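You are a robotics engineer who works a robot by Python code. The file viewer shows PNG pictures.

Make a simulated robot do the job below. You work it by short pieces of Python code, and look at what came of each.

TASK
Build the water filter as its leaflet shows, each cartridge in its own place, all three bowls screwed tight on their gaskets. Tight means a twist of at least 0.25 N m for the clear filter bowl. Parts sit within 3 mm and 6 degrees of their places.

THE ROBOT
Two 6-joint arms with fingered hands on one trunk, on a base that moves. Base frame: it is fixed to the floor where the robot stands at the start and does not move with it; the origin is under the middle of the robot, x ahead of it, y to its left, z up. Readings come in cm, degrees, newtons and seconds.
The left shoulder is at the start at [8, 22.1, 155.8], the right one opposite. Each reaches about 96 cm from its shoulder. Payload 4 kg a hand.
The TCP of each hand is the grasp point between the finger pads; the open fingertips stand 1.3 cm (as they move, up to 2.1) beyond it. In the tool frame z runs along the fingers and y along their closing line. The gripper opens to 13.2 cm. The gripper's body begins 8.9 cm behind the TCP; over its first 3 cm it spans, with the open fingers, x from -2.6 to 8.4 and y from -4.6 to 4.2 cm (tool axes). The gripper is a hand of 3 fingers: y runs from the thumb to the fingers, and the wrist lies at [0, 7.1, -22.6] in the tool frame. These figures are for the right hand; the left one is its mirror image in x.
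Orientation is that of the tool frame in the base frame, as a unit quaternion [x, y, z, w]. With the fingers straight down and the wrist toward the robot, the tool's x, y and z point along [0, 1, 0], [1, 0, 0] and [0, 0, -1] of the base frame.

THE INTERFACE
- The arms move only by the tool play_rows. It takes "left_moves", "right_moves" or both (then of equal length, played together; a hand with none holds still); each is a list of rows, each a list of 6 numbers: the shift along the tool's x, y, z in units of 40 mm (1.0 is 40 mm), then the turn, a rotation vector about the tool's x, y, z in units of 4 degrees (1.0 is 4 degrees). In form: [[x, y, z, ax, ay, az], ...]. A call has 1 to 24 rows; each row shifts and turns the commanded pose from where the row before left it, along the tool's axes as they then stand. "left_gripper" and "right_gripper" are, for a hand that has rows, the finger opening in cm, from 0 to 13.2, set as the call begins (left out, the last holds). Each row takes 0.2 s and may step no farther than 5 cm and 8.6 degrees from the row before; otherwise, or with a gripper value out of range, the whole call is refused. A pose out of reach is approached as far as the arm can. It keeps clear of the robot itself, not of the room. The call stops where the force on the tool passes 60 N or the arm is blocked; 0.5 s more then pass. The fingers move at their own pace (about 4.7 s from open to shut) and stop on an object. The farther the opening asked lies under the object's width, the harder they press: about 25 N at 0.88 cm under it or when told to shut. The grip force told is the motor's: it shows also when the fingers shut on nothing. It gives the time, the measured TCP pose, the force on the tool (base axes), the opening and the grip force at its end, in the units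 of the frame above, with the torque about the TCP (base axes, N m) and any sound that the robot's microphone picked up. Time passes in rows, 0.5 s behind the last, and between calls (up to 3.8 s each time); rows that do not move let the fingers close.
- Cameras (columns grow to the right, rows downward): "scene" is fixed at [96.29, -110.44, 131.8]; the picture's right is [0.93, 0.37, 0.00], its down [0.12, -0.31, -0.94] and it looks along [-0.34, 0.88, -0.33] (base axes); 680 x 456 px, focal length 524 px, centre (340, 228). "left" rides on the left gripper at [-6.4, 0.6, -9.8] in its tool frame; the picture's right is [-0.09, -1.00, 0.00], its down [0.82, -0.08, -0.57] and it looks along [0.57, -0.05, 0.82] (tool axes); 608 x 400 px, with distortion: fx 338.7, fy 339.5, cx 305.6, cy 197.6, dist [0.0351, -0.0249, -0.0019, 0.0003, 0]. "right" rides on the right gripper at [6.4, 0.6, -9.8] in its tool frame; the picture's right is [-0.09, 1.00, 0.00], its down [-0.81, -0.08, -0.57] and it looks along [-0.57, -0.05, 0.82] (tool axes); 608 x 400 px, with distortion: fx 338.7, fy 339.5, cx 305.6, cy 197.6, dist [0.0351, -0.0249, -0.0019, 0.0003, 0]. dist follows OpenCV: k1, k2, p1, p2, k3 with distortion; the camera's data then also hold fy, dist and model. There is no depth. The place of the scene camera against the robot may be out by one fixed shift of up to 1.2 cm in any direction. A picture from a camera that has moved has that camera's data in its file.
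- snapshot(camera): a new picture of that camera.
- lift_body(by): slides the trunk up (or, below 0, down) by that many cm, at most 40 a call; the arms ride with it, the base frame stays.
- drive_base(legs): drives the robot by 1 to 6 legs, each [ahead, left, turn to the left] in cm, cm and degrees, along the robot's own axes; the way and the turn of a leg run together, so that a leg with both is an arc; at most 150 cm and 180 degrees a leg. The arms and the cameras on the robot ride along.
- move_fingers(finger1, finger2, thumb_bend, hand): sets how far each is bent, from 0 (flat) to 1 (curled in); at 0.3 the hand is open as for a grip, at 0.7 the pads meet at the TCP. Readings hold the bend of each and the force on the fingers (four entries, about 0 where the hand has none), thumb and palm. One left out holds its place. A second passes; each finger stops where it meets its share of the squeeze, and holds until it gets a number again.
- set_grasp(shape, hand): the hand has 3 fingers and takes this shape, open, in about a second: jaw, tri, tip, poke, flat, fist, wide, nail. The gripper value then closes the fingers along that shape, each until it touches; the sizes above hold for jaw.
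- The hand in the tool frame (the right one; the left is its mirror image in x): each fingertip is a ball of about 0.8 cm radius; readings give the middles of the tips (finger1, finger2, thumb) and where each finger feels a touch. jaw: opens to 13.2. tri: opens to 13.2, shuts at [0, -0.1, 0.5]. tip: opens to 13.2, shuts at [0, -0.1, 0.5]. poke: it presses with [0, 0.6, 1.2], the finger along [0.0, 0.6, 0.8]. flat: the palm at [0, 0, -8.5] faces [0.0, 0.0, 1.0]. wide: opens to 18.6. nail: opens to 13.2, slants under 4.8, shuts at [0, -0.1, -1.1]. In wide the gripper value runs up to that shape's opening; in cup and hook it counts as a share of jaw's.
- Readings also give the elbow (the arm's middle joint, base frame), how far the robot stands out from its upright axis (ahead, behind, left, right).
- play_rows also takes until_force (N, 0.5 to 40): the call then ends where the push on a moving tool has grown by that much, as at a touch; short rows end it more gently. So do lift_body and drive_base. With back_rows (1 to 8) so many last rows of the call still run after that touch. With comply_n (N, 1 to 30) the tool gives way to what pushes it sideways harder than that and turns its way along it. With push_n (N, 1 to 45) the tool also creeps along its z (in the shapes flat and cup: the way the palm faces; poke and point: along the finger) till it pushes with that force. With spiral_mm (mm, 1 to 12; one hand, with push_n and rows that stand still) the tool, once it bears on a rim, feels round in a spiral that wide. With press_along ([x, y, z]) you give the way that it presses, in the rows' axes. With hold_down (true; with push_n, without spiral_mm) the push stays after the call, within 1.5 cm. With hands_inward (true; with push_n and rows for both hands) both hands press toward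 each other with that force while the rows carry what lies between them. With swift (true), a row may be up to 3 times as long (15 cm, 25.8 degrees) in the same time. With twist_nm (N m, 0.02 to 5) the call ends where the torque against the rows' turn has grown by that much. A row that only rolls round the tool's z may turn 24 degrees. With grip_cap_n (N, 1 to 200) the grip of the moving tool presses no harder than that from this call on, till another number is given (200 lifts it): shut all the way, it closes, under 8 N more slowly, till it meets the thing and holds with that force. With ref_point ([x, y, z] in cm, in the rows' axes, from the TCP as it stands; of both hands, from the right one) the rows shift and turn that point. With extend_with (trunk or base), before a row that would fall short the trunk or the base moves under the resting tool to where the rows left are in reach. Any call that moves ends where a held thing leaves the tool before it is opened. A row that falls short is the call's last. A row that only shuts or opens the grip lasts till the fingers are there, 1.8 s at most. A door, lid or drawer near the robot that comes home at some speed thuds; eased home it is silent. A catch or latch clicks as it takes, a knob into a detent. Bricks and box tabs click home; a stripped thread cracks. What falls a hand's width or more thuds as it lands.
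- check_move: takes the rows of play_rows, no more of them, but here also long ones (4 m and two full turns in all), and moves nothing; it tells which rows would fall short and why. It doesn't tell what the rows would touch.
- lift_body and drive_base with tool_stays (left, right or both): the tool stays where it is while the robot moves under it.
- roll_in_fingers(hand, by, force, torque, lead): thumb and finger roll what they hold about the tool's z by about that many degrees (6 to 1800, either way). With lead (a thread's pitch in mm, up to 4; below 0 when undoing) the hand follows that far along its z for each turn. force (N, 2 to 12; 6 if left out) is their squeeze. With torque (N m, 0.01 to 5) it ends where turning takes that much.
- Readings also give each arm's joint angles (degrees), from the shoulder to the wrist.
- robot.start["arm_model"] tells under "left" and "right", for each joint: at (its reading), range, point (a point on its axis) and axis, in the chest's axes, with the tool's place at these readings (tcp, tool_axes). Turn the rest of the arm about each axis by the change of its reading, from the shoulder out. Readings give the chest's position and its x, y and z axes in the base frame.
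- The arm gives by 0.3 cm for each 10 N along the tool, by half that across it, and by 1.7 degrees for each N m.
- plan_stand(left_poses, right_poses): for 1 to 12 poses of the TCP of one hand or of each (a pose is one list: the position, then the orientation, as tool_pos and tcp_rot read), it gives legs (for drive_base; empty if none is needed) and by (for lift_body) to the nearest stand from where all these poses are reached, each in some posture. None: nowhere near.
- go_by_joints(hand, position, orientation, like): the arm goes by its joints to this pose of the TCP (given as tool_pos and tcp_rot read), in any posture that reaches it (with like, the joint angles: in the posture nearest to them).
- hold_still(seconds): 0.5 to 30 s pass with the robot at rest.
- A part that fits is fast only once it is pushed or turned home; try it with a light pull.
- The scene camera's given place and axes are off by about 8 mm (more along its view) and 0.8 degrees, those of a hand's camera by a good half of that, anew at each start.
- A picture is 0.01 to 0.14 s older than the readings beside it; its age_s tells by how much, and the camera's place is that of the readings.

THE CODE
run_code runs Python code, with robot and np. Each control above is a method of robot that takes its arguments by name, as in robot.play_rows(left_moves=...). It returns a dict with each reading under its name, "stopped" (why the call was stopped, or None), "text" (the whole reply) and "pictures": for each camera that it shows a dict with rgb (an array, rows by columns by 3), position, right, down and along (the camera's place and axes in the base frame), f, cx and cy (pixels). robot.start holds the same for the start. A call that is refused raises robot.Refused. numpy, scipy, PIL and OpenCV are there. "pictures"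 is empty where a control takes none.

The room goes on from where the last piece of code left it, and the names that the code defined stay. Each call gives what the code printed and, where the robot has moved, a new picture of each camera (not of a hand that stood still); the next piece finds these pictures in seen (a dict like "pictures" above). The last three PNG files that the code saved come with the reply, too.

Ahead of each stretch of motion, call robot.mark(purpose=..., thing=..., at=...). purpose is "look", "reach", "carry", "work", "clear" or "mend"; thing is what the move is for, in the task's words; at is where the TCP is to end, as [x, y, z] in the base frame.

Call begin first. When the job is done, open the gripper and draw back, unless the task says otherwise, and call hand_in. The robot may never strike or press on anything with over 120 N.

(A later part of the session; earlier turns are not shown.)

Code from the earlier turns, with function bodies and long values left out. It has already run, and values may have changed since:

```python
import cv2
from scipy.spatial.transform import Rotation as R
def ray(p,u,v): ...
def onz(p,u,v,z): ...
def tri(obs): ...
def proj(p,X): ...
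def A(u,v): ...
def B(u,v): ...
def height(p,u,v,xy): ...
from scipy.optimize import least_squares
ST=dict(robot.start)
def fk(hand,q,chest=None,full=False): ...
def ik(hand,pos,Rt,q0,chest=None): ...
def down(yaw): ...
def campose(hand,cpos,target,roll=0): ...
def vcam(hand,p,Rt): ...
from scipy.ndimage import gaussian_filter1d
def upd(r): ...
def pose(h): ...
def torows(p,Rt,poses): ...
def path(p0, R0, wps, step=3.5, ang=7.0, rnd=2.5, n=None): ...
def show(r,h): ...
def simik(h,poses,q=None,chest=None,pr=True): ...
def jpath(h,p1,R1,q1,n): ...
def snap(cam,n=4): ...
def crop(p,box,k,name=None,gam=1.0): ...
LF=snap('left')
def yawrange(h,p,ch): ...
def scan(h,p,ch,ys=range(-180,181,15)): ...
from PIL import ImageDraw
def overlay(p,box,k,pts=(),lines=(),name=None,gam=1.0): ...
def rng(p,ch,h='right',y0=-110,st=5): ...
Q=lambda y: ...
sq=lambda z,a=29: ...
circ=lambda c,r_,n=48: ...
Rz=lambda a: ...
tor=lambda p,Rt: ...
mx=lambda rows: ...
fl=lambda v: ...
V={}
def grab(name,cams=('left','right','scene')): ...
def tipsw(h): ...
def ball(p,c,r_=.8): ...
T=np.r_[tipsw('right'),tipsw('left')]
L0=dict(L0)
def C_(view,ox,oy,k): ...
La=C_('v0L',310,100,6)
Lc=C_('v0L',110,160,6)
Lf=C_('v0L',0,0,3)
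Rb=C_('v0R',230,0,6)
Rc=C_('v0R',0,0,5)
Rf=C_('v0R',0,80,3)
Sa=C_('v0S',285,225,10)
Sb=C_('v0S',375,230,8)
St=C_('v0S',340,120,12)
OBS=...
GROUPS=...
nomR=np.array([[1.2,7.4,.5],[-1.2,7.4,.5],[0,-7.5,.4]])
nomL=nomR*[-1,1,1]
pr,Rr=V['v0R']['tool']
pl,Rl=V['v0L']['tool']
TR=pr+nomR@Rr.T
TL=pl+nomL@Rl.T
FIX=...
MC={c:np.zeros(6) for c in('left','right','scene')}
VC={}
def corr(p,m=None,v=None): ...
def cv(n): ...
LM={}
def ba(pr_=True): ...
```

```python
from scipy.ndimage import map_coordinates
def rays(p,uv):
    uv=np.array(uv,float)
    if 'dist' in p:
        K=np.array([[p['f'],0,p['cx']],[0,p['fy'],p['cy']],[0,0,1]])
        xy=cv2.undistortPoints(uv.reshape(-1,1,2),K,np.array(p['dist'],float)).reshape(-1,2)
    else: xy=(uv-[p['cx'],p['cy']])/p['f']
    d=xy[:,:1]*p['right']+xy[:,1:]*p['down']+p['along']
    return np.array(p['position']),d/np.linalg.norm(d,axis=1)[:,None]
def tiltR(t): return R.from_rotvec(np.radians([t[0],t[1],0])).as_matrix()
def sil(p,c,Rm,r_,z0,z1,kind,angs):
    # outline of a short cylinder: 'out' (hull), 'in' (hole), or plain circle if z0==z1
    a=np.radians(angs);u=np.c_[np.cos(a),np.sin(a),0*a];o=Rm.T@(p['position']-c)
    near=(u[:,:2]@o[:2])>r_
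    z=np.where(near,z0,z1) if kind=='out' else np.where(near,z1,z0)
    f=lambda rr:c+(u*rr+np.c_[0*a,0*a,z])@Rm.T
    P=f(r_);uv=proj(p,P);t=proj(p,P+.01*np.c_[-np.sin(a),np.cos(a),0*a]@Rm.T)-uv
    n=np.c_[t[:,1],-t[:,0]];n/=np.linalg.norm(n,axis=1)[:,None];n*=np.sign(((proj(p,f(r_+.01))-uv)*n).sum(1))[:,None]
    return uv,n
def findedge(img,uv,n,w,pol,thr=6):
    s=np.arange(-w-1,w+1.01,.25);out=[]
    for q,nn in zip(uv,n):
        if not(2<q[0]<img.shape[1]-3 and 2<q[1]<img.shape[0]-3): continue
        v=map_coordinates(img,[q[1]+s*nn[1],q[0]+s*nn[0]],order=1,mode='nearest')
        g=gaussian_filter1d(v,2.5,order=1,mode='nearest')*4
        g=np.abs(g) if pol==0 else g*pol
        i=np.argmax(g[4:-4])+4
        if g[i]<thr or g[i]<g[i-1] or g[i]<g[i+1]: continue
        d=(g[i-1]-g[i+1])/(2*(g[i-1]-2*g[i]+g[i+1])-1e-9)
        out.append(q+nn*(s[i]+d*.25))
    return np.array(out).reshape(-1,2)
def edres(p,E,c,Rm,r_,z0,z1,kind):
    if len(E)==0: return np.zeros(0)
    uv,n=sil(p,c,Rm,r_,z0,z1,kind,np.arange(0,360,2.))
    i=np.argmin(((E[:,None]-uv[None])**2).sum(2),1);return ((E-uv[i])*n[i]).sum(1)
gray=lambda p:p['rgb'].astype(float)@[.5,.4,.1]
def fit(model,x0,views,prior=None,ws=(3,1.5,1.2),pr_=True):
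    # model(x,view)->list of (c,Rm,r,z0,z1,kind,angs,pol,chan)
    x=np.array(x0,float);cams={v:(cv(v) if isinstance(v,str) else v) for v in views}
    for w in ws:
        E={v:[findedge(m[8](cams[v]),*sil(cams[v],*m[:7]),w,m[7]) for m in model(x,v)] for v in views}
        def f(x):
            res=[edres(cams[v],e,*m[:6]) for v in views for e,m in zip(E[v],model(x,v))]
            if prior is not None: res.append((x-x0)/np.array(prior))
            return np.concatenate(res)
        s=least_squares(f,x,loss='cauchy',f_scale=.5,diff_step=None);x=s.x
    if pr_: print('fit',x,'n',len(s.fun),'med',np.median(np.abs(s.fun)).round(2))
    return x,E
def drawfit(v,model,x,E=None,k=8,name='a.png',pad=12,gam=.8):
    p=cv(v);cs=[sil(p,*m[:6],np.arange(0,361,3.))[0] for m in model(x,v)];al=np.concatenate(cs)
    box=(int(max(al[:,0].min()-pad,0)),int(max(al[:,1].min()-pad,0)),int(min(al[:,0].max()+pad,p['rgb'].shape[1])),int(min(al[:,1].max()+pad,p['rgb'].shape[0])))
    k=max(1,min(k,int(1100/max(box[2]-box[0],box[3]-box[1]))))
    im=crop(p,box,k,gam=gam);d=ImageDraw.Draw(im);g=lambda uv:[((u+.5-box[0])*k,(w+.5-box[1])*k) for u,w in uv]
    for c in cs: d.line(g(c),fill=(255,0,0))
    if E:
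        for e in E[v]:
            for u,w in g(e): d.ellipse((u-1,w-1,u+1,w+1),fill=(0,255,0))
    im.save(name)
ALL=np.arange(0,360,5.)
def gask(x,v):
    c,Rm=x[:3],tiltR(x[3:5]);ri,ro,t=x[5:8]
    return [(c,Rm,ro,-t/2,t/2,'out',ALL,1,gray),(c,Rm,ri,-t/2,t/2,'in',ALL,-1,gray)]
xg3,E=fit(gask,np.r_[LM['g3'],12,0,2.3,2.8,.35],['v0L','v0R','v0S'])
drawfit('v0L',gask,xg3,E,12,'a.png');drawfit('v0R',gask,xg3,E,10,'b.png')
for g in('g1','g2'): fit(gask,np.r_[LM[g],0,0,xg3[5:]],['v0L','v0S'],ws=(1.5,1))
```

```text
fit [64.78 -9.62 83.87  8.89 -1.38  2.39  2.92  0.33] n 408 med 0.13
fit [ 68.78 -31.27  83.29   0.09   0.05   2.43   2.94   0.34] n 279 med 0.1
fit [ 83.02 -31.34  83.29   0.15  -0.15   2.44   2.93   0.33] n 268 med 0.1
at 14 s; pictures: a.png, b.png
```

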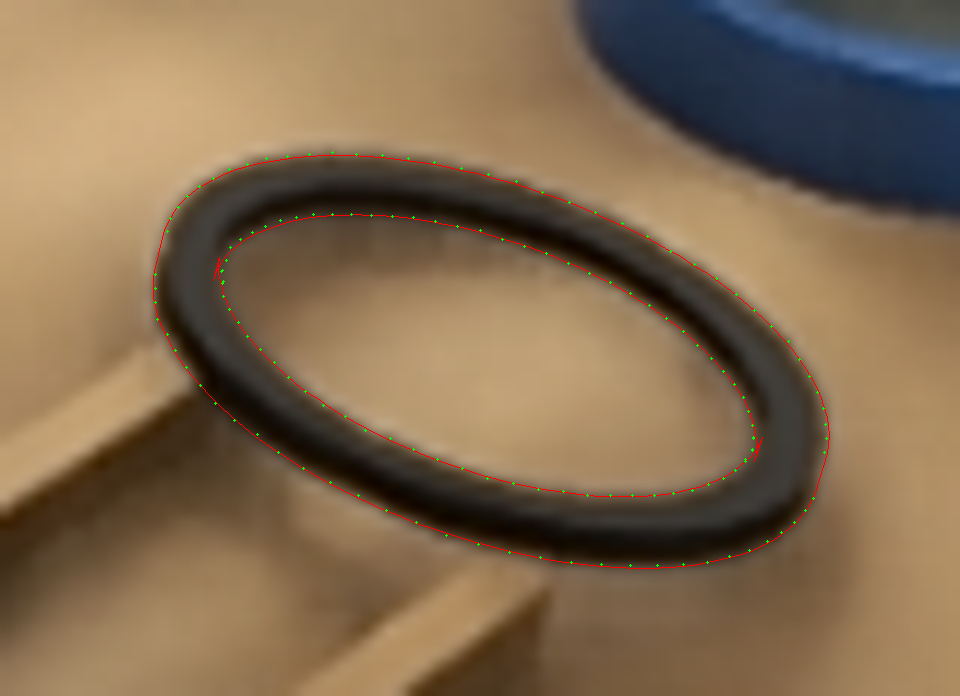

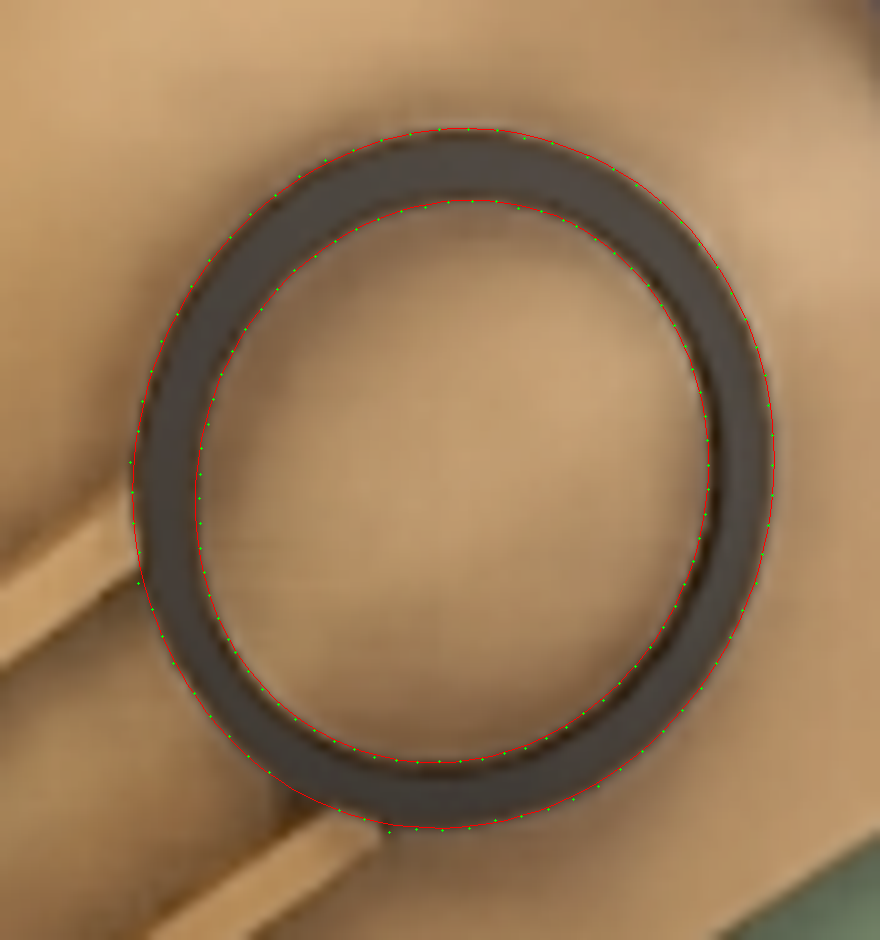

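```python
I3=np.eye(3)
def facing(v,c,half,opp=False,st=5.):
    p=cv(v) if isinstance(v,str) else v
    o=p['position']-np.array(c);a=np.degrees(np.arctan2(o[1],o[0]))+(180 if opp else 0);return np.arange(a-half,a+half+.1,st)
def mk_neck(c0):
    def neck(x,v):
        c=np.r_[x[:2],0];zt,zb_,ro,ri=x[2:6]
        return [(c,I3,ro,zb_,zb_,'out',facing(v,c0,75),1,gray),(c,I3,ri,zt,zt,'in',ALL,1,gray),(c,I3,ro,zb_,zt-.05,'out',facing(v,c0,60,True),-1,gray)]
    return neck
for n in('N1','N2','N3'):
    m=mk_neck(LM[n]);x,E=fit(m,np.r_[LM[n][:2],88.75,87.1,2.25,1.95],['v0L'],prior=[.02,.02,9,9,9,9])
    if n=='N1': drawfit('v0L',m,x,E,14,'a.png')
blue=lambda p:p['rgb'].astype(float)@[-1,0,1]
red=lambda p:p['rgb'][...,0].astype(float)
def mk_bowl(c0):
    def bowl(x,v):
        c=np.r_[x[:2],0];z0,z1,ro,ri,z2,z3,r2=x[2:9]
        return [(c,I3,ro,z0,z1,'out',ALL,1,red),(c,I3,ri,z1,z1,'in',ALL,1,blue),(c,I3,r2,z2,z3,'out',facing(v,c0,120),-1,blue)]
    return bowl
for n in 'ABC':
    m=mk_bowl(LM[n]);x,E=fit(m,np.r_[LM[n][:2],83.1,84.6,2.8,2.3,93.1,93.4,2.7],['v0L','v0S'],prior=[1,1,9,9,9,9,9,9,9])
    if n=='A': drawfit('v0L',m,x,E,14,'b.png')
```

```text
fit [87.34  4.79 88.75 87.19  2.43  1.96] n 134 med 0.18
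fit [85.06 -3.73 88.79 87.27  2.49  1.92] n 131 med 0.15
fit [ 82.81 -12.22  88.8   87.33   2.5    1.89] n 134 med 0.22
fit [ 64.46 -17.75  83.12  84.67   2.9    2.33  93.05  93.34   2.73] n 367 med 0.22
fit [ 76.57 -28.59  83.09  84.65   2.85   2.27  93.04  93.31   2.75] n 328 med 0.22
fit [ 86.85 -24.54  83.1   84.67   2.85   2.26  92.99  93.38   2.69] n 367 med 0.22
at 14 s; pictures: a.png, b.png
```

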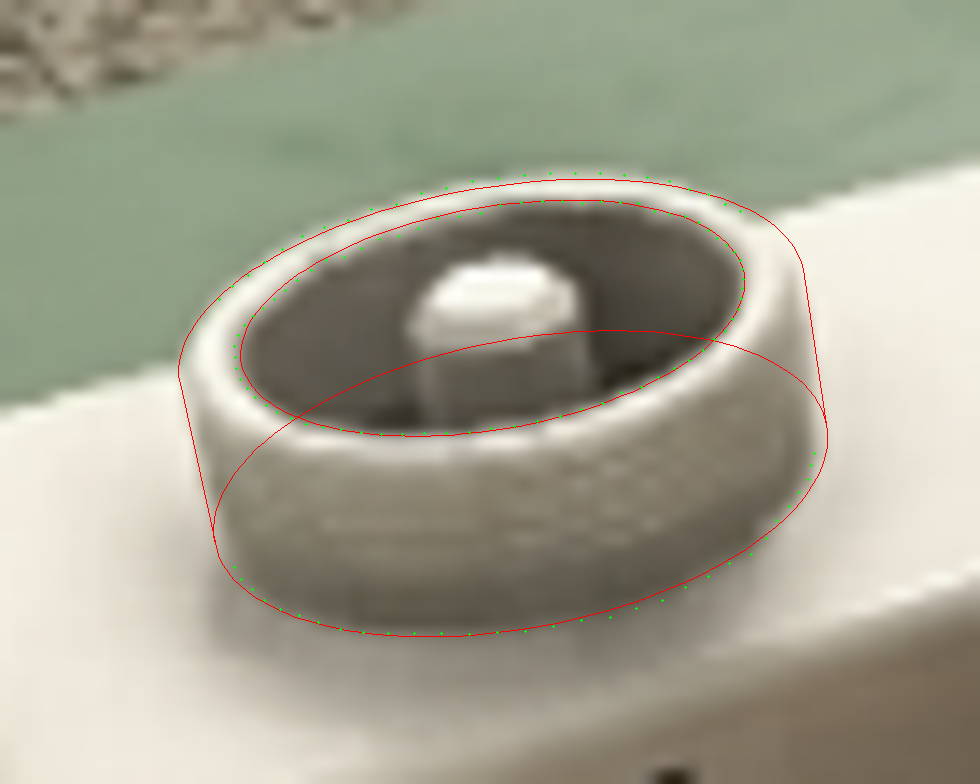

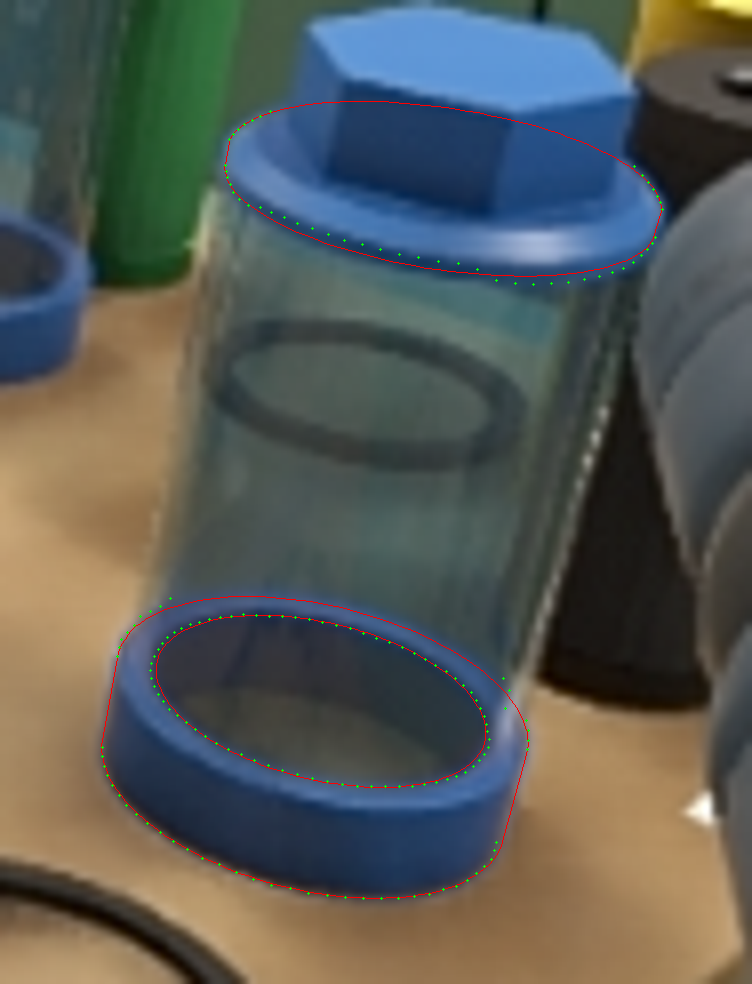

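```python
ZB=83.08
def go(wps,grip=None,h='right',step=3.0,ang=7.0,rnd=2.5,n=None,chk=True,**kw):
    p,Rt=pose(h);ps=path(p,Rt,[(np.array(w[0],float),w[1]) for w in wps],step,ang,rnd,n);rows=torows(p,Rt,ps)
    assert len(rows)<=24,len(rows)
    if chk:
        t=robot.check_move(**{h+'_moves':rows})['text']
        assert t.startswith('every row'),t
    if grip is not None: kw[h+'_gripper']=grip
    r=upd(robot.play_rows(**{h+'_moves':rows},**kw));show(r,h)
    extra={k:v for k,v in r.items() if k not in robot.start}
    if extra: print(extra)
    return r
c=xg3[:3]
robot.mark(purpose='reach',thing='gasket',at=fl([c[0],c[1],85.3]))
r=go([([c[0]+.2,c[1]+.5,98],down(-149)),([c[0],c[1],88.5],down(-149))],grip=7.4,step=2.0)
print(r['right_fingertips'],r['right_bend'])
grab('v1')
```

```text
Traceback (most recent call last):
  File "code24", line 16, in <module>
    r=go([([c[0]+.2,c[1]+.5,98],down(-149)),([c[0],c[1],88.5],down(-149))],grip=7.4,step=2.0)
  File "code24", line 8, in go
    assert t.startswith('every row'),t
           ~~~~~~~~~~~~^^^^^^^^^^^^^
AssertionError: right hand would fall short: row 6 (row 6: the arm would meet the robot's body; short by 0.7 cm and 1.0 degrees; another posture of the arm reaches the last pose; with extend_with the robot looks for a place from which the rows are in reach)
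right fingertips at the last pose, as now bent (base frame): [[58.9, -14.4, 88.1], [57.7, -12.4, 88.1], [71.1, -5.7, 88.2]]
at 14 s; pictures: scene
```

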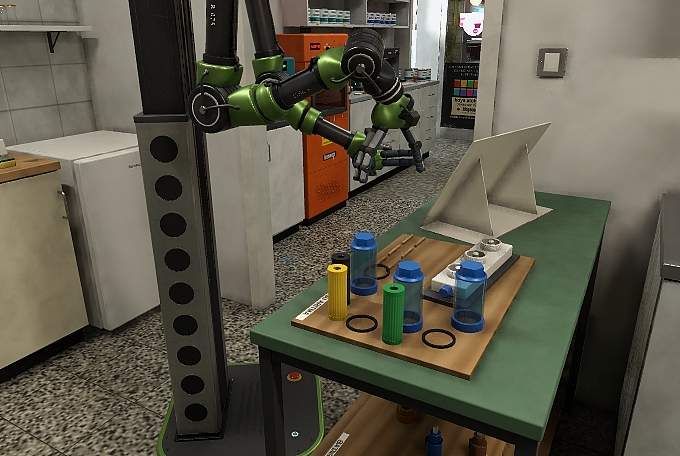

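```python
r=go([([c[0]+1.3,c[1]+.9,96],down(-143)),([c[0],c[1],88.5],down(-148))],grip=7.4,step=2.0)
print(r['right_fingertips'],r['right_bend'],r['chest position'])
grab('v1')
```

```text
t 16.2 stopped: None | pos [64.78, -9.6, 88.77] rot [0.875, -0.484, 0.003, -0.001] F [-0.1, 0.5, 0.0] T [-0.02, 0.0, 0.0] open 7.42 grip 0.1 q [24.0, -23.4, 0.0, 105.1, 25.2, -48.2, 138.8]
{"right joints allow a turn about the tool's z of": [10.0, -110.0]}
[[1.24, 4.53, 0.5], [-1.27, 4.52, 0.47], [-0.02, -4.68, 0.43]] [0.48, 0.48, 0.47] [19.94, 2.01, 155.81]
at 16 s; pictures: scene, right
```

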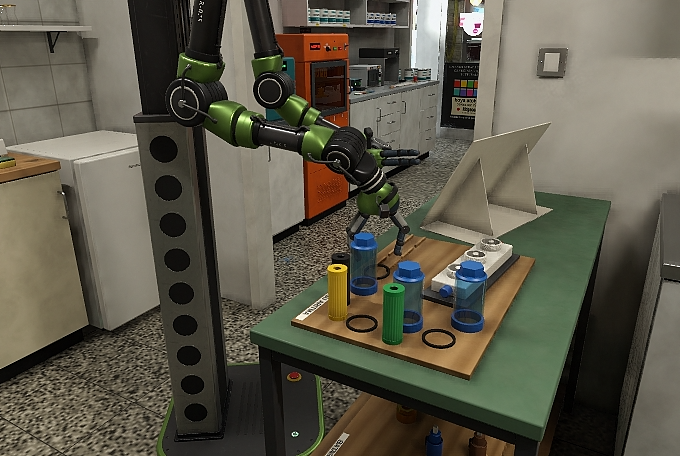

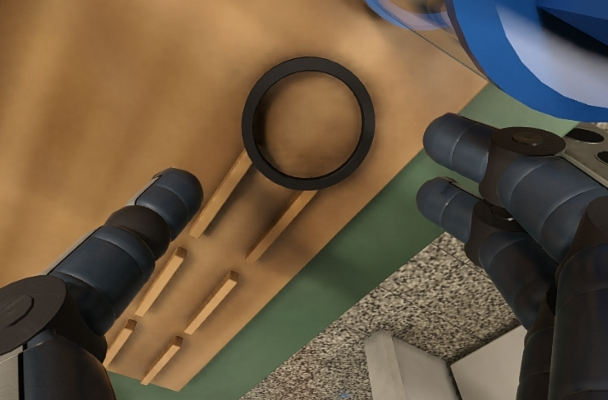

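```python
T=tipsw('right');p,Rt=pose('right')
hexl=lambda c,a0,z,r_=2.12:np.array([[c[0]+r_*np.cos(np.radians(a0+60*i)),c[1]+r_*np.sin(np.radians(a0+60*i)),z] for i in range(7)])
extra=[p+Rt@np.array(t) for t in([6.4,.6,-9.8],[8.4,1.7,-10],[8.4,-.5,-10])]
overlay(cv('v1L'),(320,0,560,310),5,np.r_[T,extra],[ball(cv('v1L'),t) for t in T]+[hexl(LM['A'],65,95.1)],'a.png',.7)
overlay(cv('v1S'),(330,160,430,290),10,np.r_[T,extra],[ball(cv('v1S'),t) for t in T]+[hexl(LM['A'],65,95.1)],'b.png',.7)
overlay(cv('v1R'),(0,0,608,400),3,T,[ball(cv('v1R'),t) for t in T]+[hexl(LM['A'],65,93.7),circ([64.45,-17.7,93.3],2.73),xg3[:3]+circ([0,0,0],2.92)@tiltR(xg3[3:5]).T],'c.png',.7)
x,E=fit(gask,xg3,['v1R'],prior=[9,9,9,99,99,.01,.01,.01]);print(Rt.T@(x[:3]-p))
print(Rt.T@(hexl(LM['A'],65,95.1)-p).T)
```

```text
fit [64.79 -9.78 84.05  9.5  -1.01  2.4   2.92  0.33] n 140 med 0.1
[0.14 0.11 4.72]
[[ 5.52  4.55  5.7   7.82  8.79  7.64  5.52]
 [ 2.77  4.66  6.44  6.33  4.45  2.67  2.77]
 [-6.32 -6.33 -6.34 -6.33 -6.31 -6.31 -6.32]]
at 16 s; pictures: a.png, b.png, c.png
```

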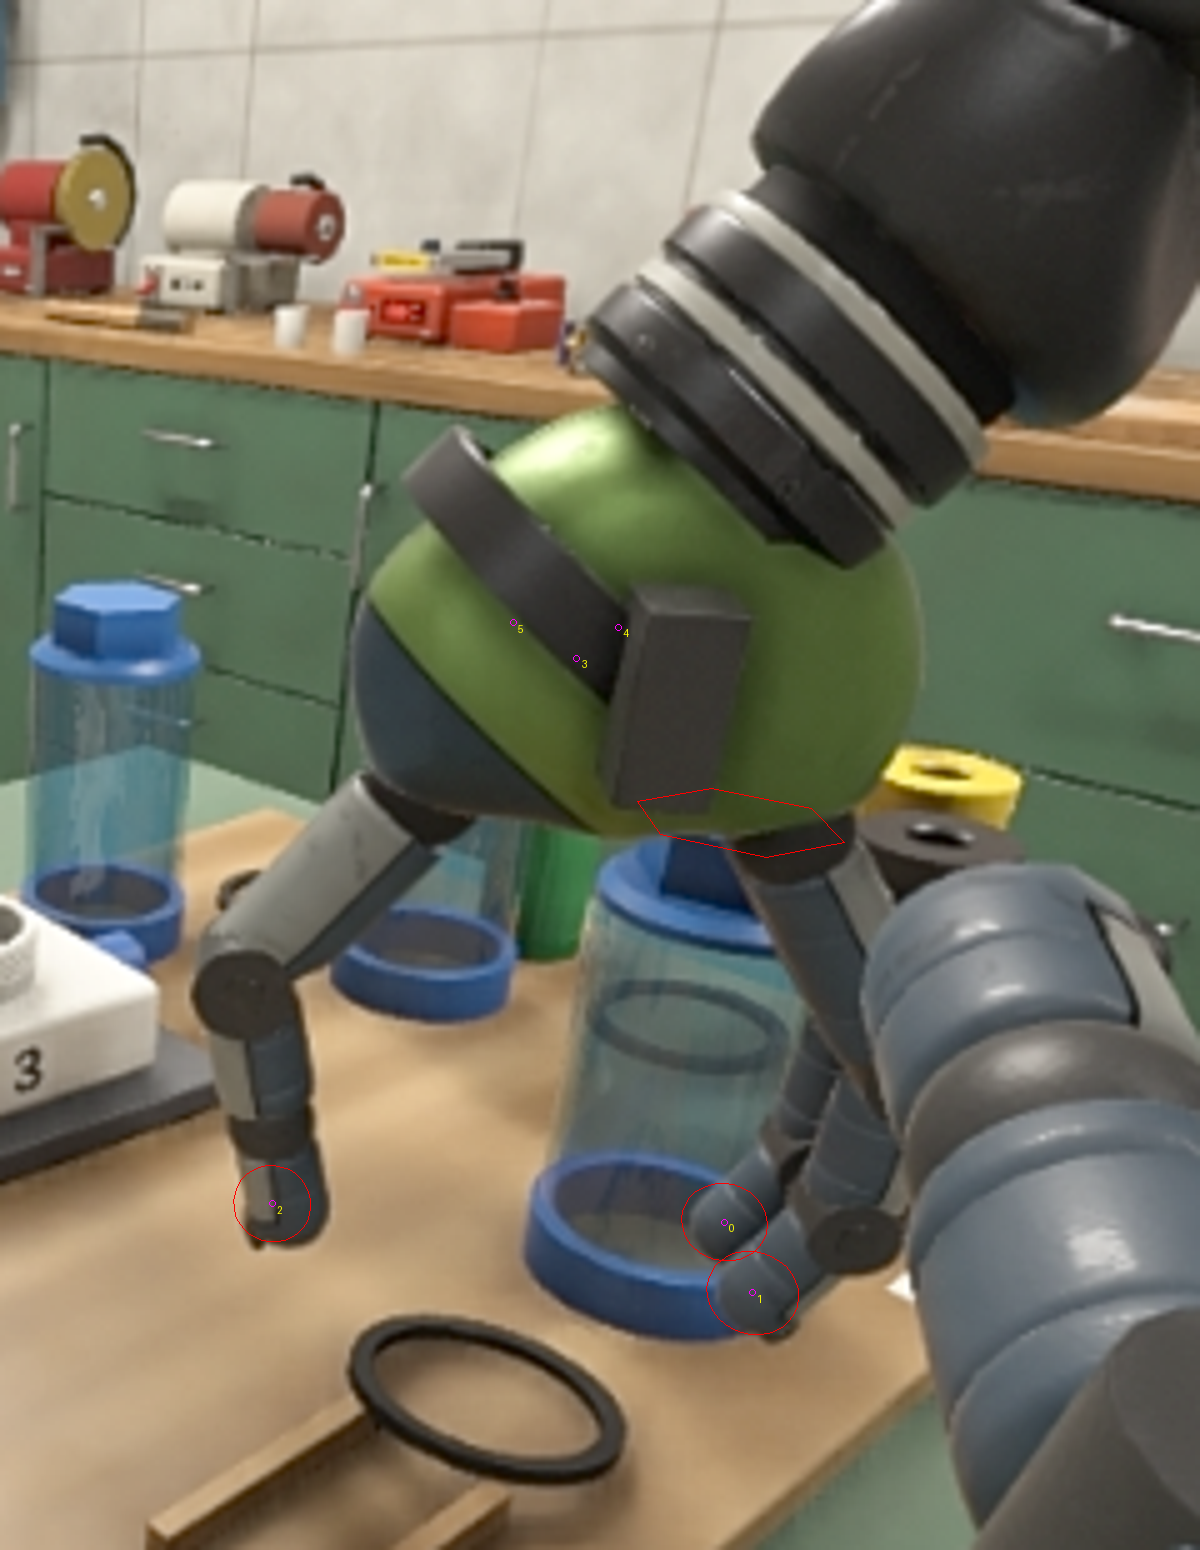

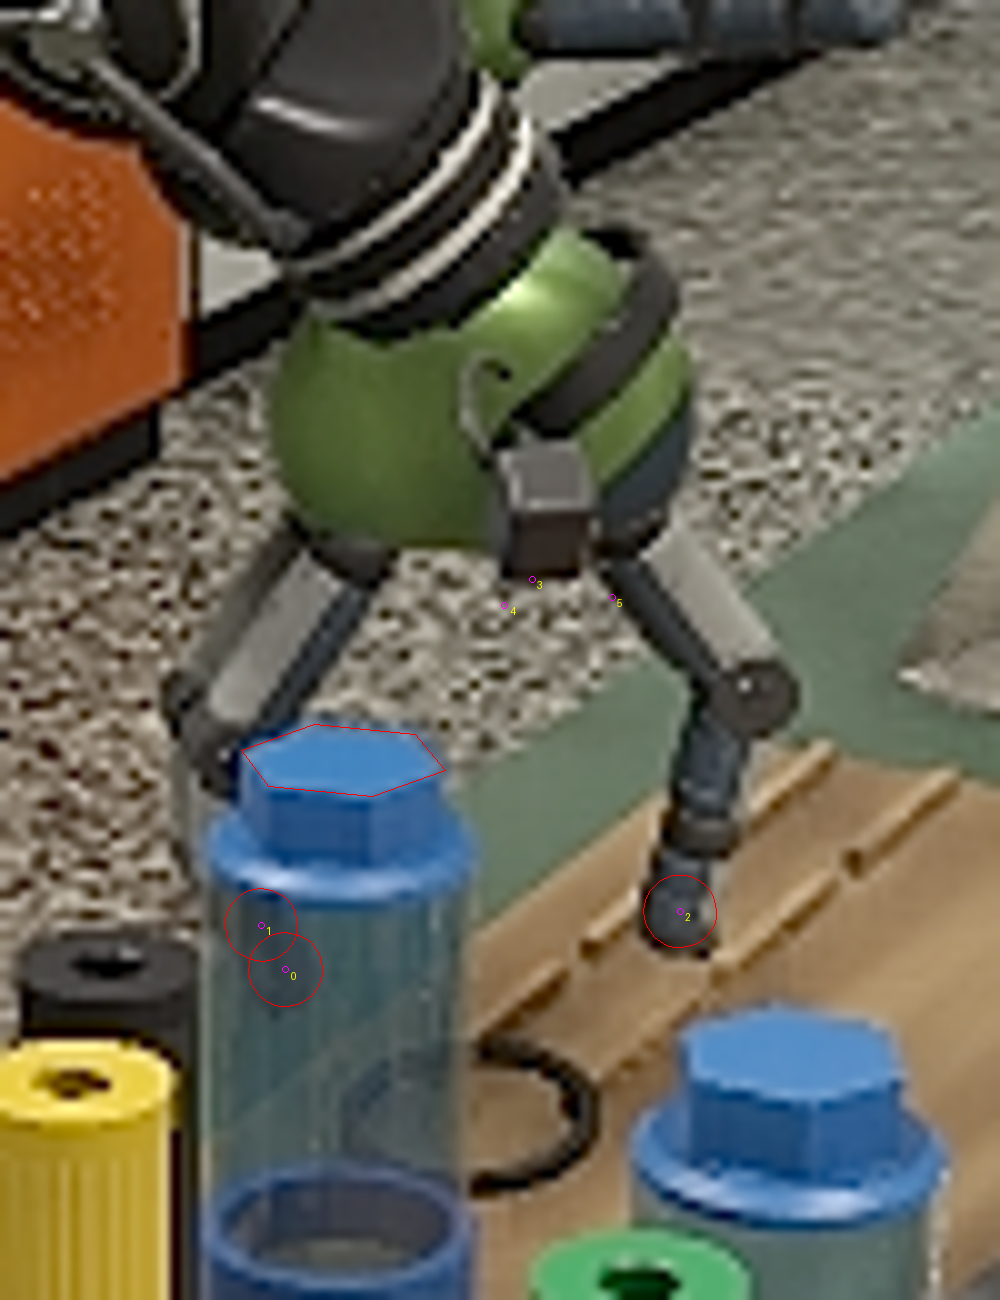

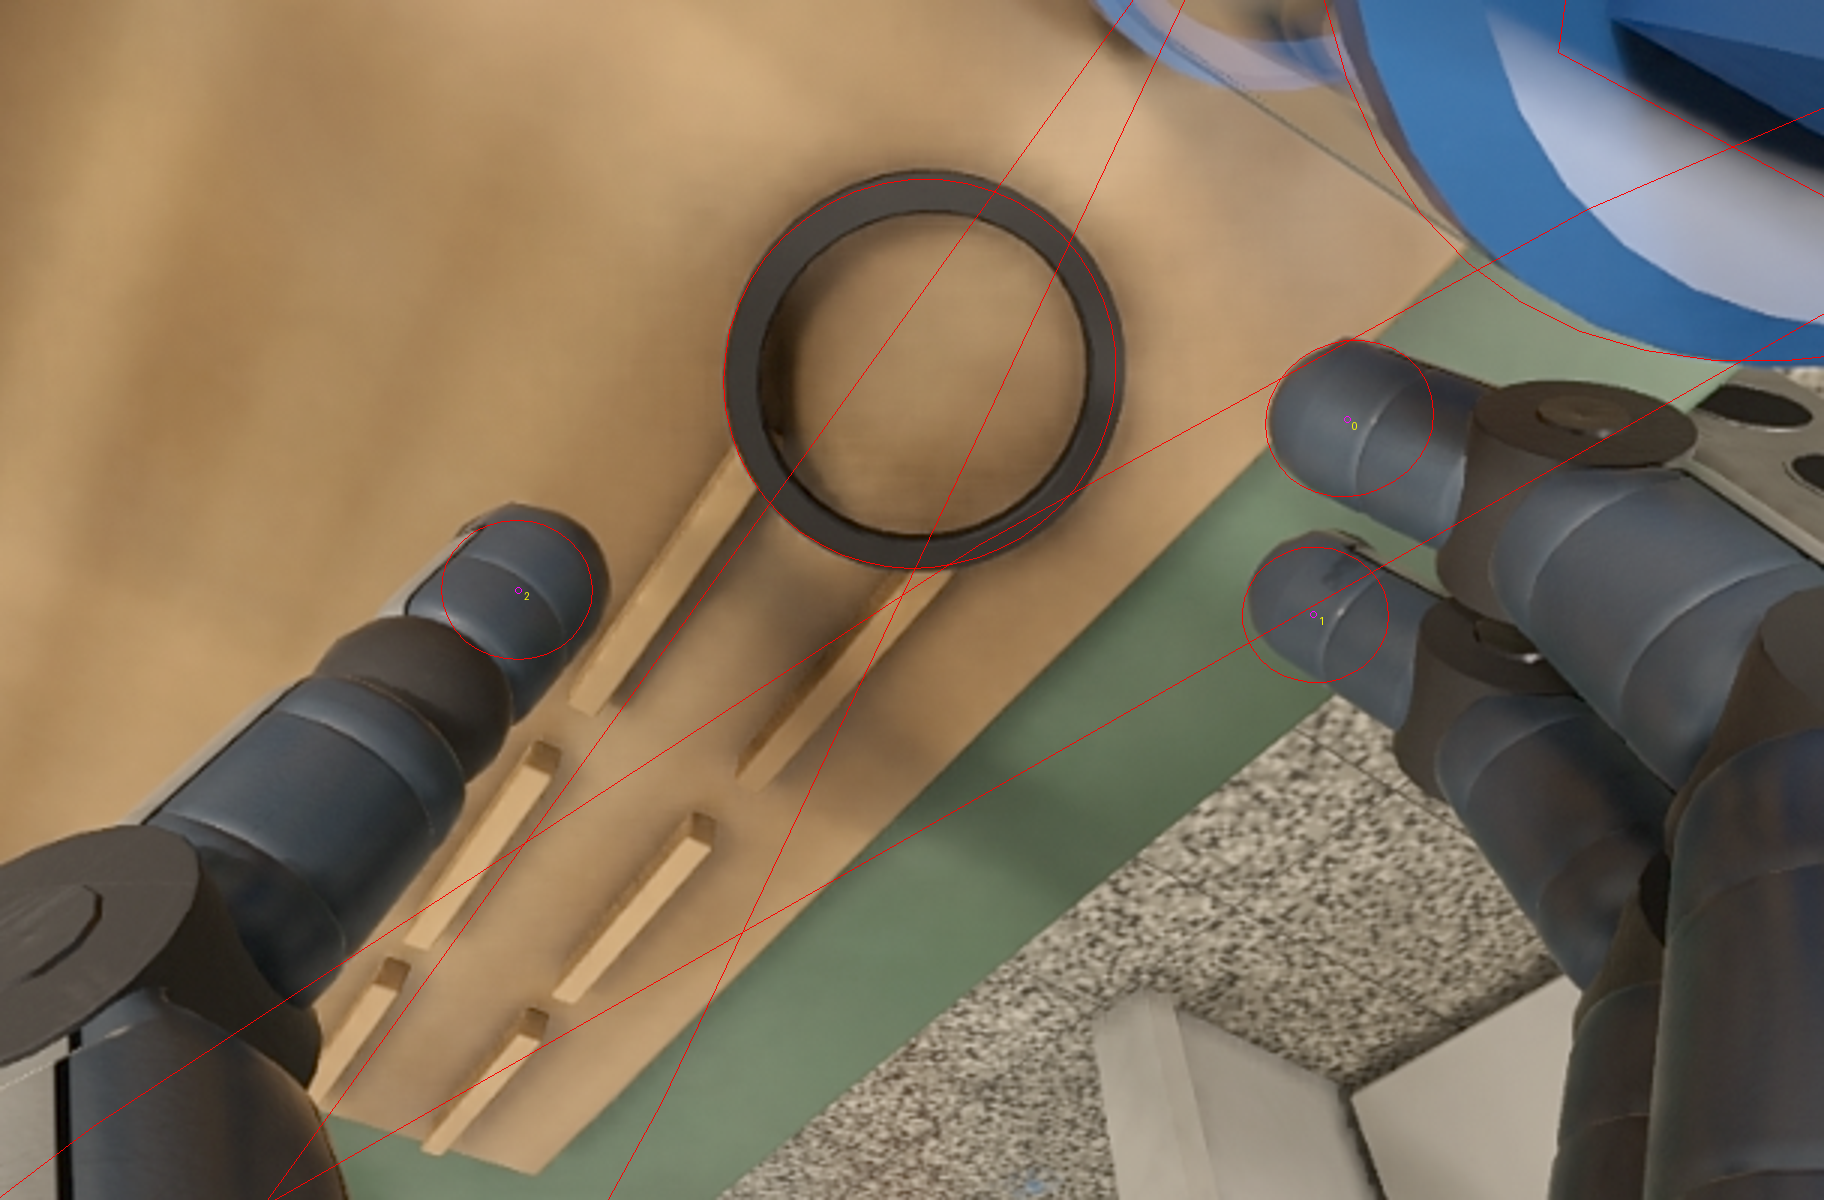

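```python
def play(rows,grip=None,h='right',**kw):
    if grip is not None: kw[h+'_gripper']=grip
    r=upd(robot.play_rows(**{h+'_moves':[fl(x) for x in rows]},**kw));show(r,h)
    extra={k:v for k,v in r.items() if k not in robot.start}
    print('tips',r[h+'_fingertips'],'ff',r[h+'_finger forces'],extra)
    return r
def lin(d,n,rot=(0,0,0),w=None):
    w=np.ones(n) if w is None else np.array(w,float)
    return [np.r_[np.array(d)/4,np.array(rot)/4]*k/w.sum() for k in w]
robot.mark(purpose='reach',thing='gasket',at=fl([c[0],c[1],84.6]))
r=play(lin([.1,.05,4.0],6,w=[1,1.3,1.3,1,.6,.35]),until_force=3)
if r['right_tool_pos'][2]<85.1:
    r=play(np.zeros((6,6)),grip=4.0,grip_cap_n=5)
grab('v2')
crop(V['v2L'],(340,180,520,320),7,'a.png',.7)
```

```text
t 18.4 stopped: None | pos [64.56, -9.73, 84.66] rot [0.875, -0.484, 0.003, -0.001] F [-0.1, -0.2, 1.7] T [0.0, 0.05, -0.03] open 7.42 grip 0.0 q [24.4, -21.8, 0.0, 97.1, 28.3, -42.6, 134.3]
tips [[1.24, 4.53, 0.5], [-1.27, 4.52, 0.47], [-0.02, -4.68, 0.43]] ff [0.2, 1.4, 0.1, 0.0, 0.0, 0.0] {'right_touch': [None, [-1.39, 4.62, 1.47], None], "right joints allow a turn about the tool's z of": [20.0, -130.0]}
t 20.1 stopped: None | pos [64.58, -9.75, 84.65] rot [0.875, -0.484, 0.004, 0.0] F [1.0, -0.2, 2.2] T [-0.03, -0.01, -0.01] open 5.07 grip 4.9 q [24.4, -21.8, 0.0, 97.1, 28.3, -42.6, 134.2]
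tips [[1.19, 3.23, 0.51], [-1.16, 3.31, 0.47], [0.01, -3.37, 0.45]] ff [1.5, 1.8, 0.0, 0.1, 4.9, 0.0] {'left_mean force': [0.04, 0.17, 0.14], 'right_mean force': [0.87, 0.05, 1.7], 'right_touch': [[0.95, 2.88, 0.99], [-1.1, 2.75, 0.91], [-0.15, -2.71, 0.43]], "right joints allow a turn about the tool's z of": [20.0, -130.0]}
at 20 s; pictures: scene, right, a.png
```

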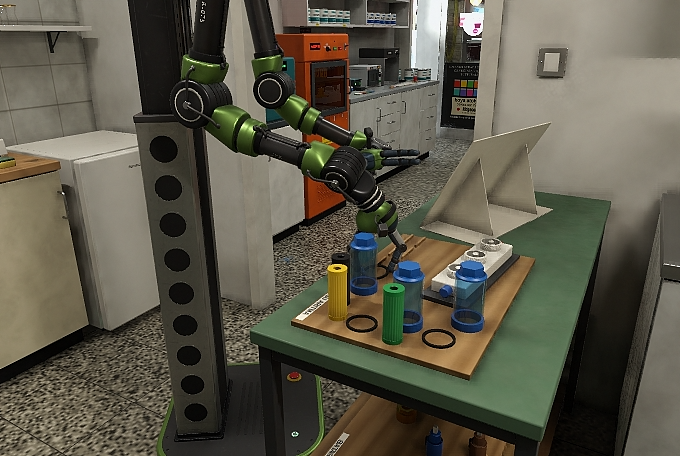

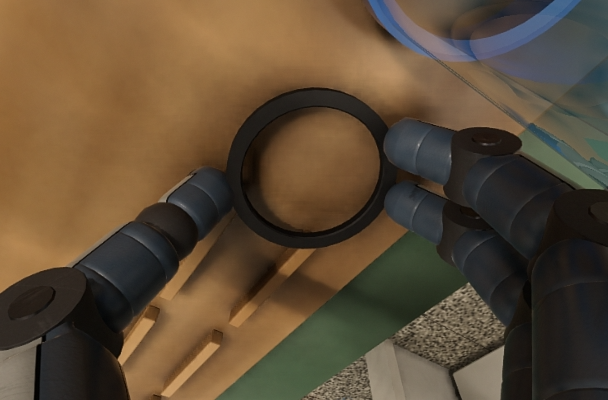

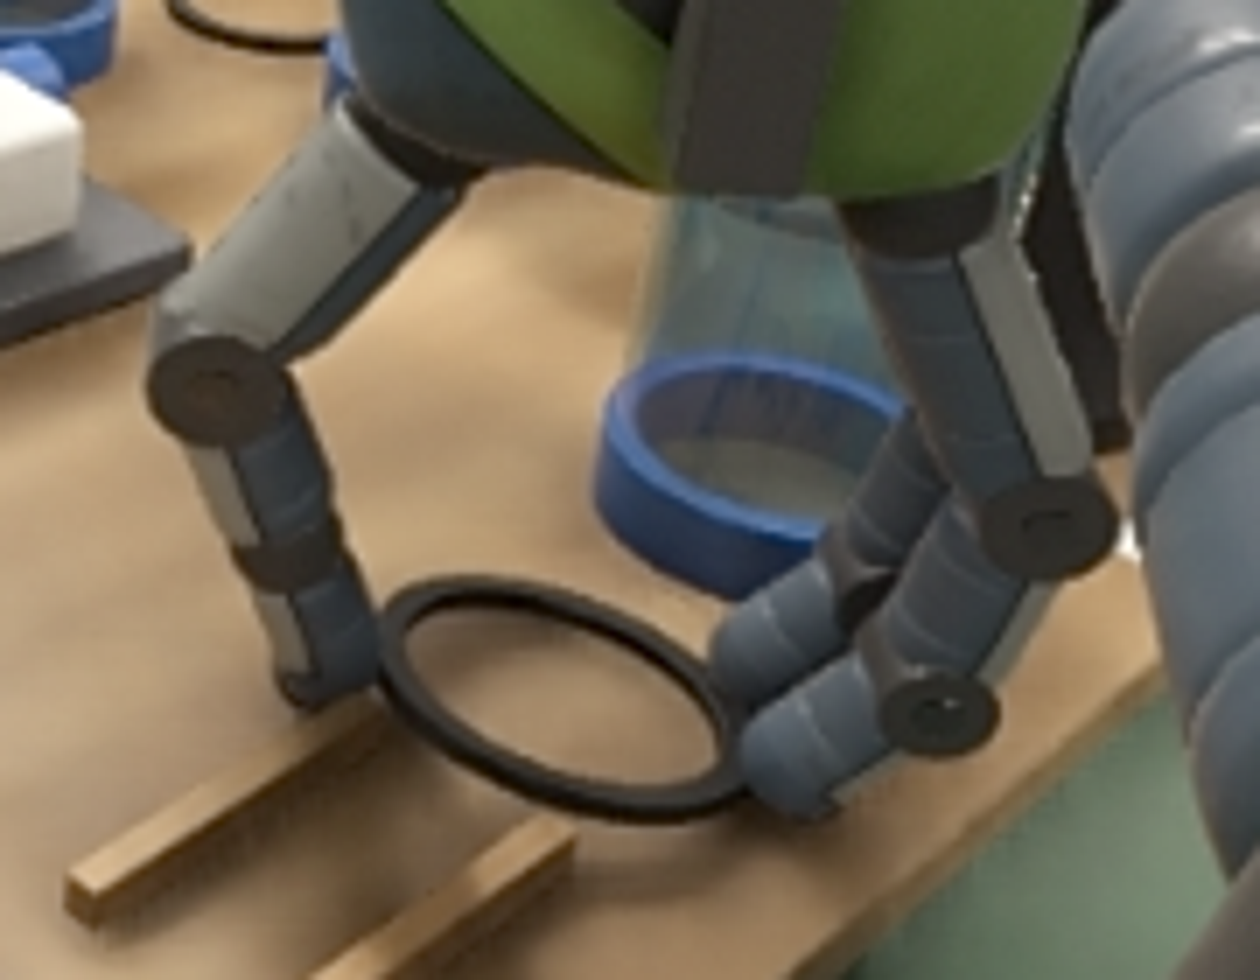

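```python
GP=[2.40,2.92,.33]
def intool(v):
    # the view's camera in a 'tool' world: z up = -tool z, x = tool x, y = -tool y
    p=cv(v);tp,Rt=V[v]['tool'];F=np.diag([1,-1,-1.])@Rt.T
    d=dict(p);d.update(position=F@(p['position']-tp),right=F@p['right'],down=F@p['down'],along=F@p['along']);return d
class Cam(dict):
    __hash__=object.__hash__
    def __eq__(s,o): return s is o
for v in('v0R','v1R','v2R'):
    tp,Rt=V[v]['tool'];print(Rt.T@(V[v]['position']-tp),Rt.T@V[v]['along'],Rt.T@V[v]['right'])
x2,E=fit(gask,xg3,['v2R'],prior=[9,9,9,99,99,.01,.01,.01],ws=(9,4,1.5));p,Rt=pose('right');print(Rt.T@(x2[:3]-p))
fit(gask,xg3,['v2L'],prior=[9,9,9,99,99,.01,.01,.01],ws=(3,1.5))
robot.mark(purpose='carry',thing='gasket',at=fl([LM['N1'][0],LM['N1'][1],88.7]))
r=play(lin([0,0,-3.0],4,w=[.5,.8,.8,.9]))
grab('v3')
x3,E=fit(gask,x2+[0,0,3,0,0,0,0,0],['v3R'],prior=[9,9,9,99,99,.01,.01,.01],ws=(9,4,1.5));p,Rt=pose('right');print(Rt.T@(x3[:3]-p))
drawfit('v3R',gask,x3,E,5,'b.png')
crop(V['v3L'],(340,160,520,300),6,'a.png',.7)
```

```text
[ 6.44  0.51 -9.77] [-0.57 -0.05  0.82] [-0.09  1.   -0.  ]
[ 6.51  0.64 -9.69] [-0.57 -0.05  0.82] [-0.09  1.   -0.  ]
[ 6.55  0.51 -9.84] [-0.57 -0.05  0.82] [-0.09  1.   -0.  ]
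fit [64.64 -9.94 84.11  9.22 -3.78  2.4   2.92  0.33] n 126 med 0.11
[0.19 0.06 0.55]
fit [64.39 -9.99 84.01  8.58 -4.09  2.4   2.92  0.33] n 132 med 0.07
t 21.4 stopped: None | pos [64.69, -9.8, 87.44] rot [0.875, -0.483, 0.001, 0.001] F [-0.1, 0.5, 0.2] T [0.0, 0.0, 0.01] open 4.58 grip 5.1 q [24.2, -23.0, 0.0, 102.9, 26.0, -46.8, 137.5]
tips [[1.17, 3.11, 0.51], [-1.19, 3.09, 0.47], [-0.12, -3.19, 0.43]] ff [3.0, 2.2, 0.0, 0.0, 4.9, 0.1] {'right_touch': [[0.74, 3.05, 1.39], [-0.7, 3.01, 1.35], [0.1, -2.5, 0.56]], "right joints allow a turn about the tool's z of": [10.0, -110.0]}
fit [64.4  -9.99 86.55  6.94 -8.75  2.41  2.92  0.33] n 134 med 0.1
[-0.    0.35  0.89]
at 21 s; pictures: scene, right, b.png, a.png
```

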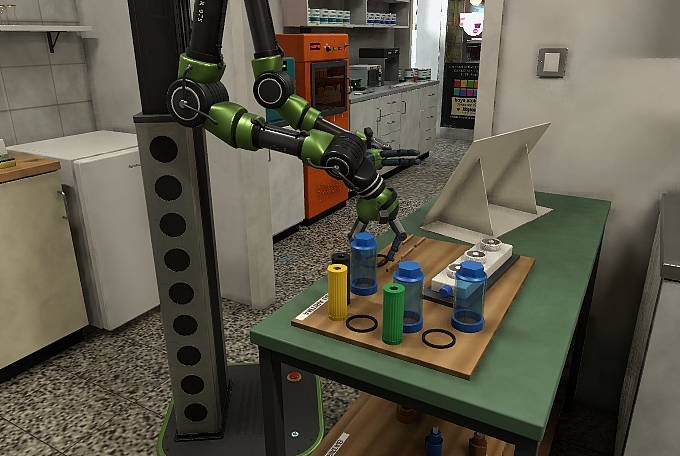

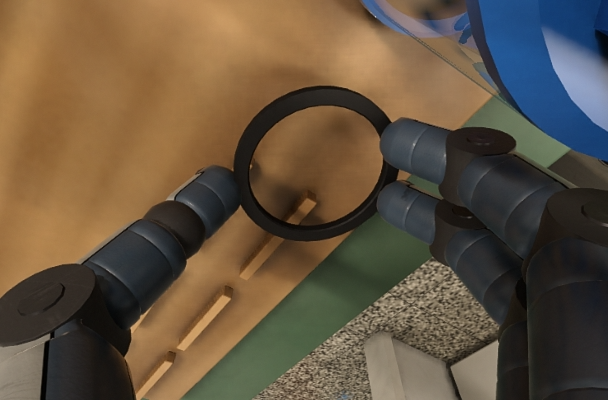

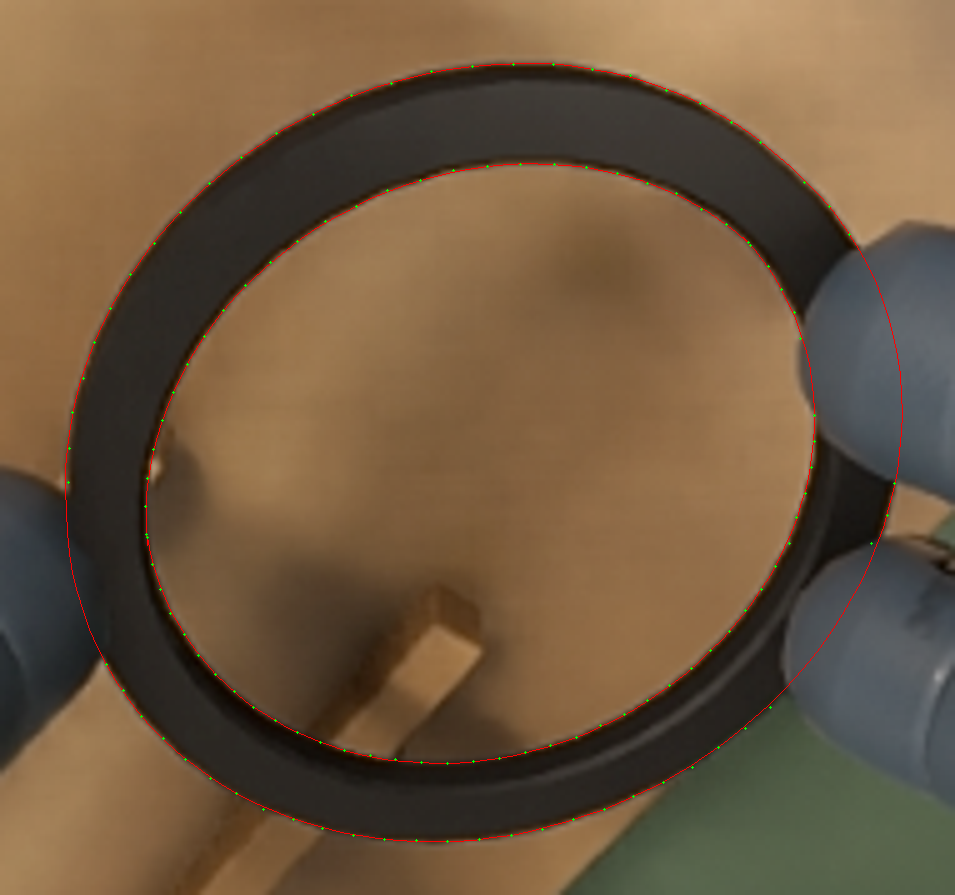

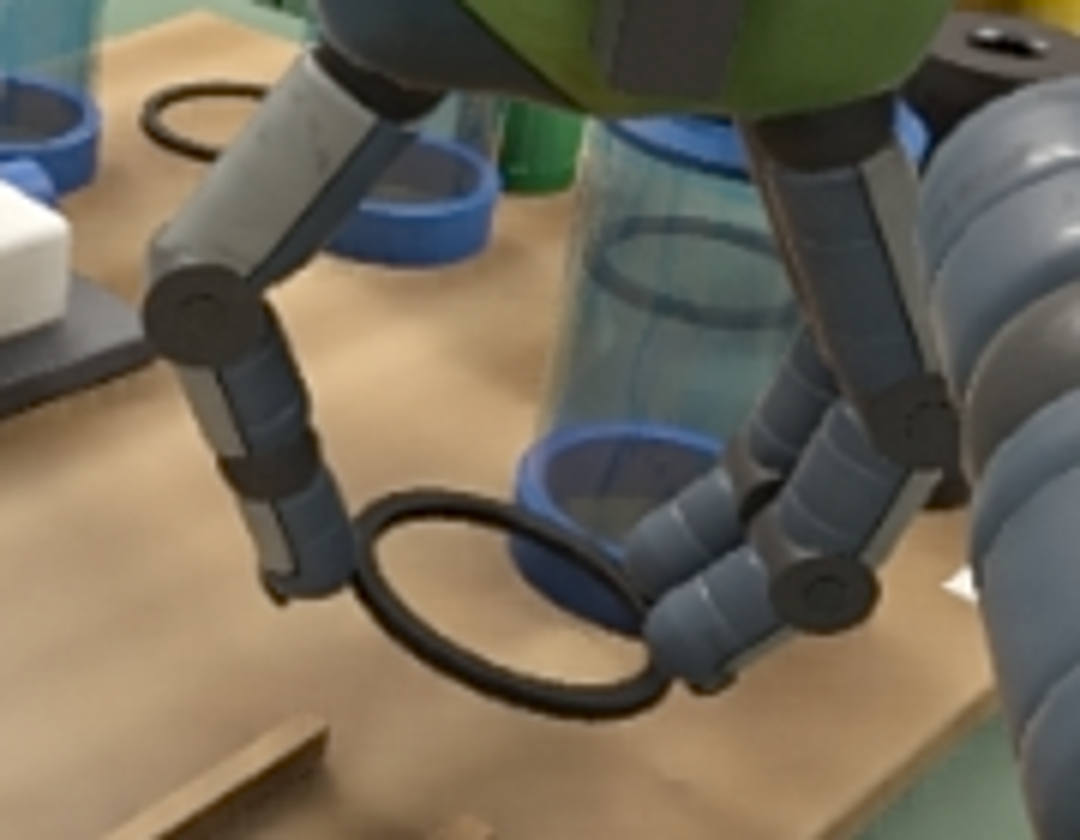

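```python
def align(a,b):
    ax=np.cross(a,b);s=np.linalg.norm(ax)
    return R.from_rotvec(ax/max(s,1e-9)*np.arctan2(s,a@b)).as_matrix()
def level(yaw,nt): 
    Rd=down(yaw);return align(Rd@nt,np.array([0,0,1.]))@Rd
p,Rt=pose('right');ot=Rt.T@(x3[:3]-p);nt=Rt.T@tiltR(x3[3:5])[:,2]
Rd=level(-135,nt);tg=np.r_[LM['N1'][:2],90.1]-Rd@ot
r=go([(p+[4,3.5,6],down(-145)),(tg+[-1.5,-1,3.5],Rd),(tg,Rd)],step=2.3)
print(r['right_fingertips'],r['chest position'])
grab('v4')
crop(V['v4L'],(130,150,260,260),9,'a.png',.8)
crop(V['v4R'],(190,50,440,270),5,'b.png',.8)
```

```text
t 25.1 stopped: None | pos [87.8, 5.14, 90.97] rot [0.919, -0.382, -0.03, 0.092] F [0.3, -0.3, -0.4] T [-0.02, -0.01, 0.0] open 4.58 grip 4.9 q [6.4, 23.7, 0.0, 58.6, 13.4, -56.0, 149.9]
{'right_touch': [[0.72, 3.06, 1.46], [-0.73, 3.04, 1.4], [0.11, -2.46, 0.54]], "right joints allow a turn about the tool's z of": [10.0, -60.0]}
[[1.17, 3.11, 0.51], [-1.19, 3.09, 0.47], [-0.12, -3.19, 0.43]] [20.09, 2.19, 155.71]
at 25 s; pictures: scene, right, a.png, b.png
```

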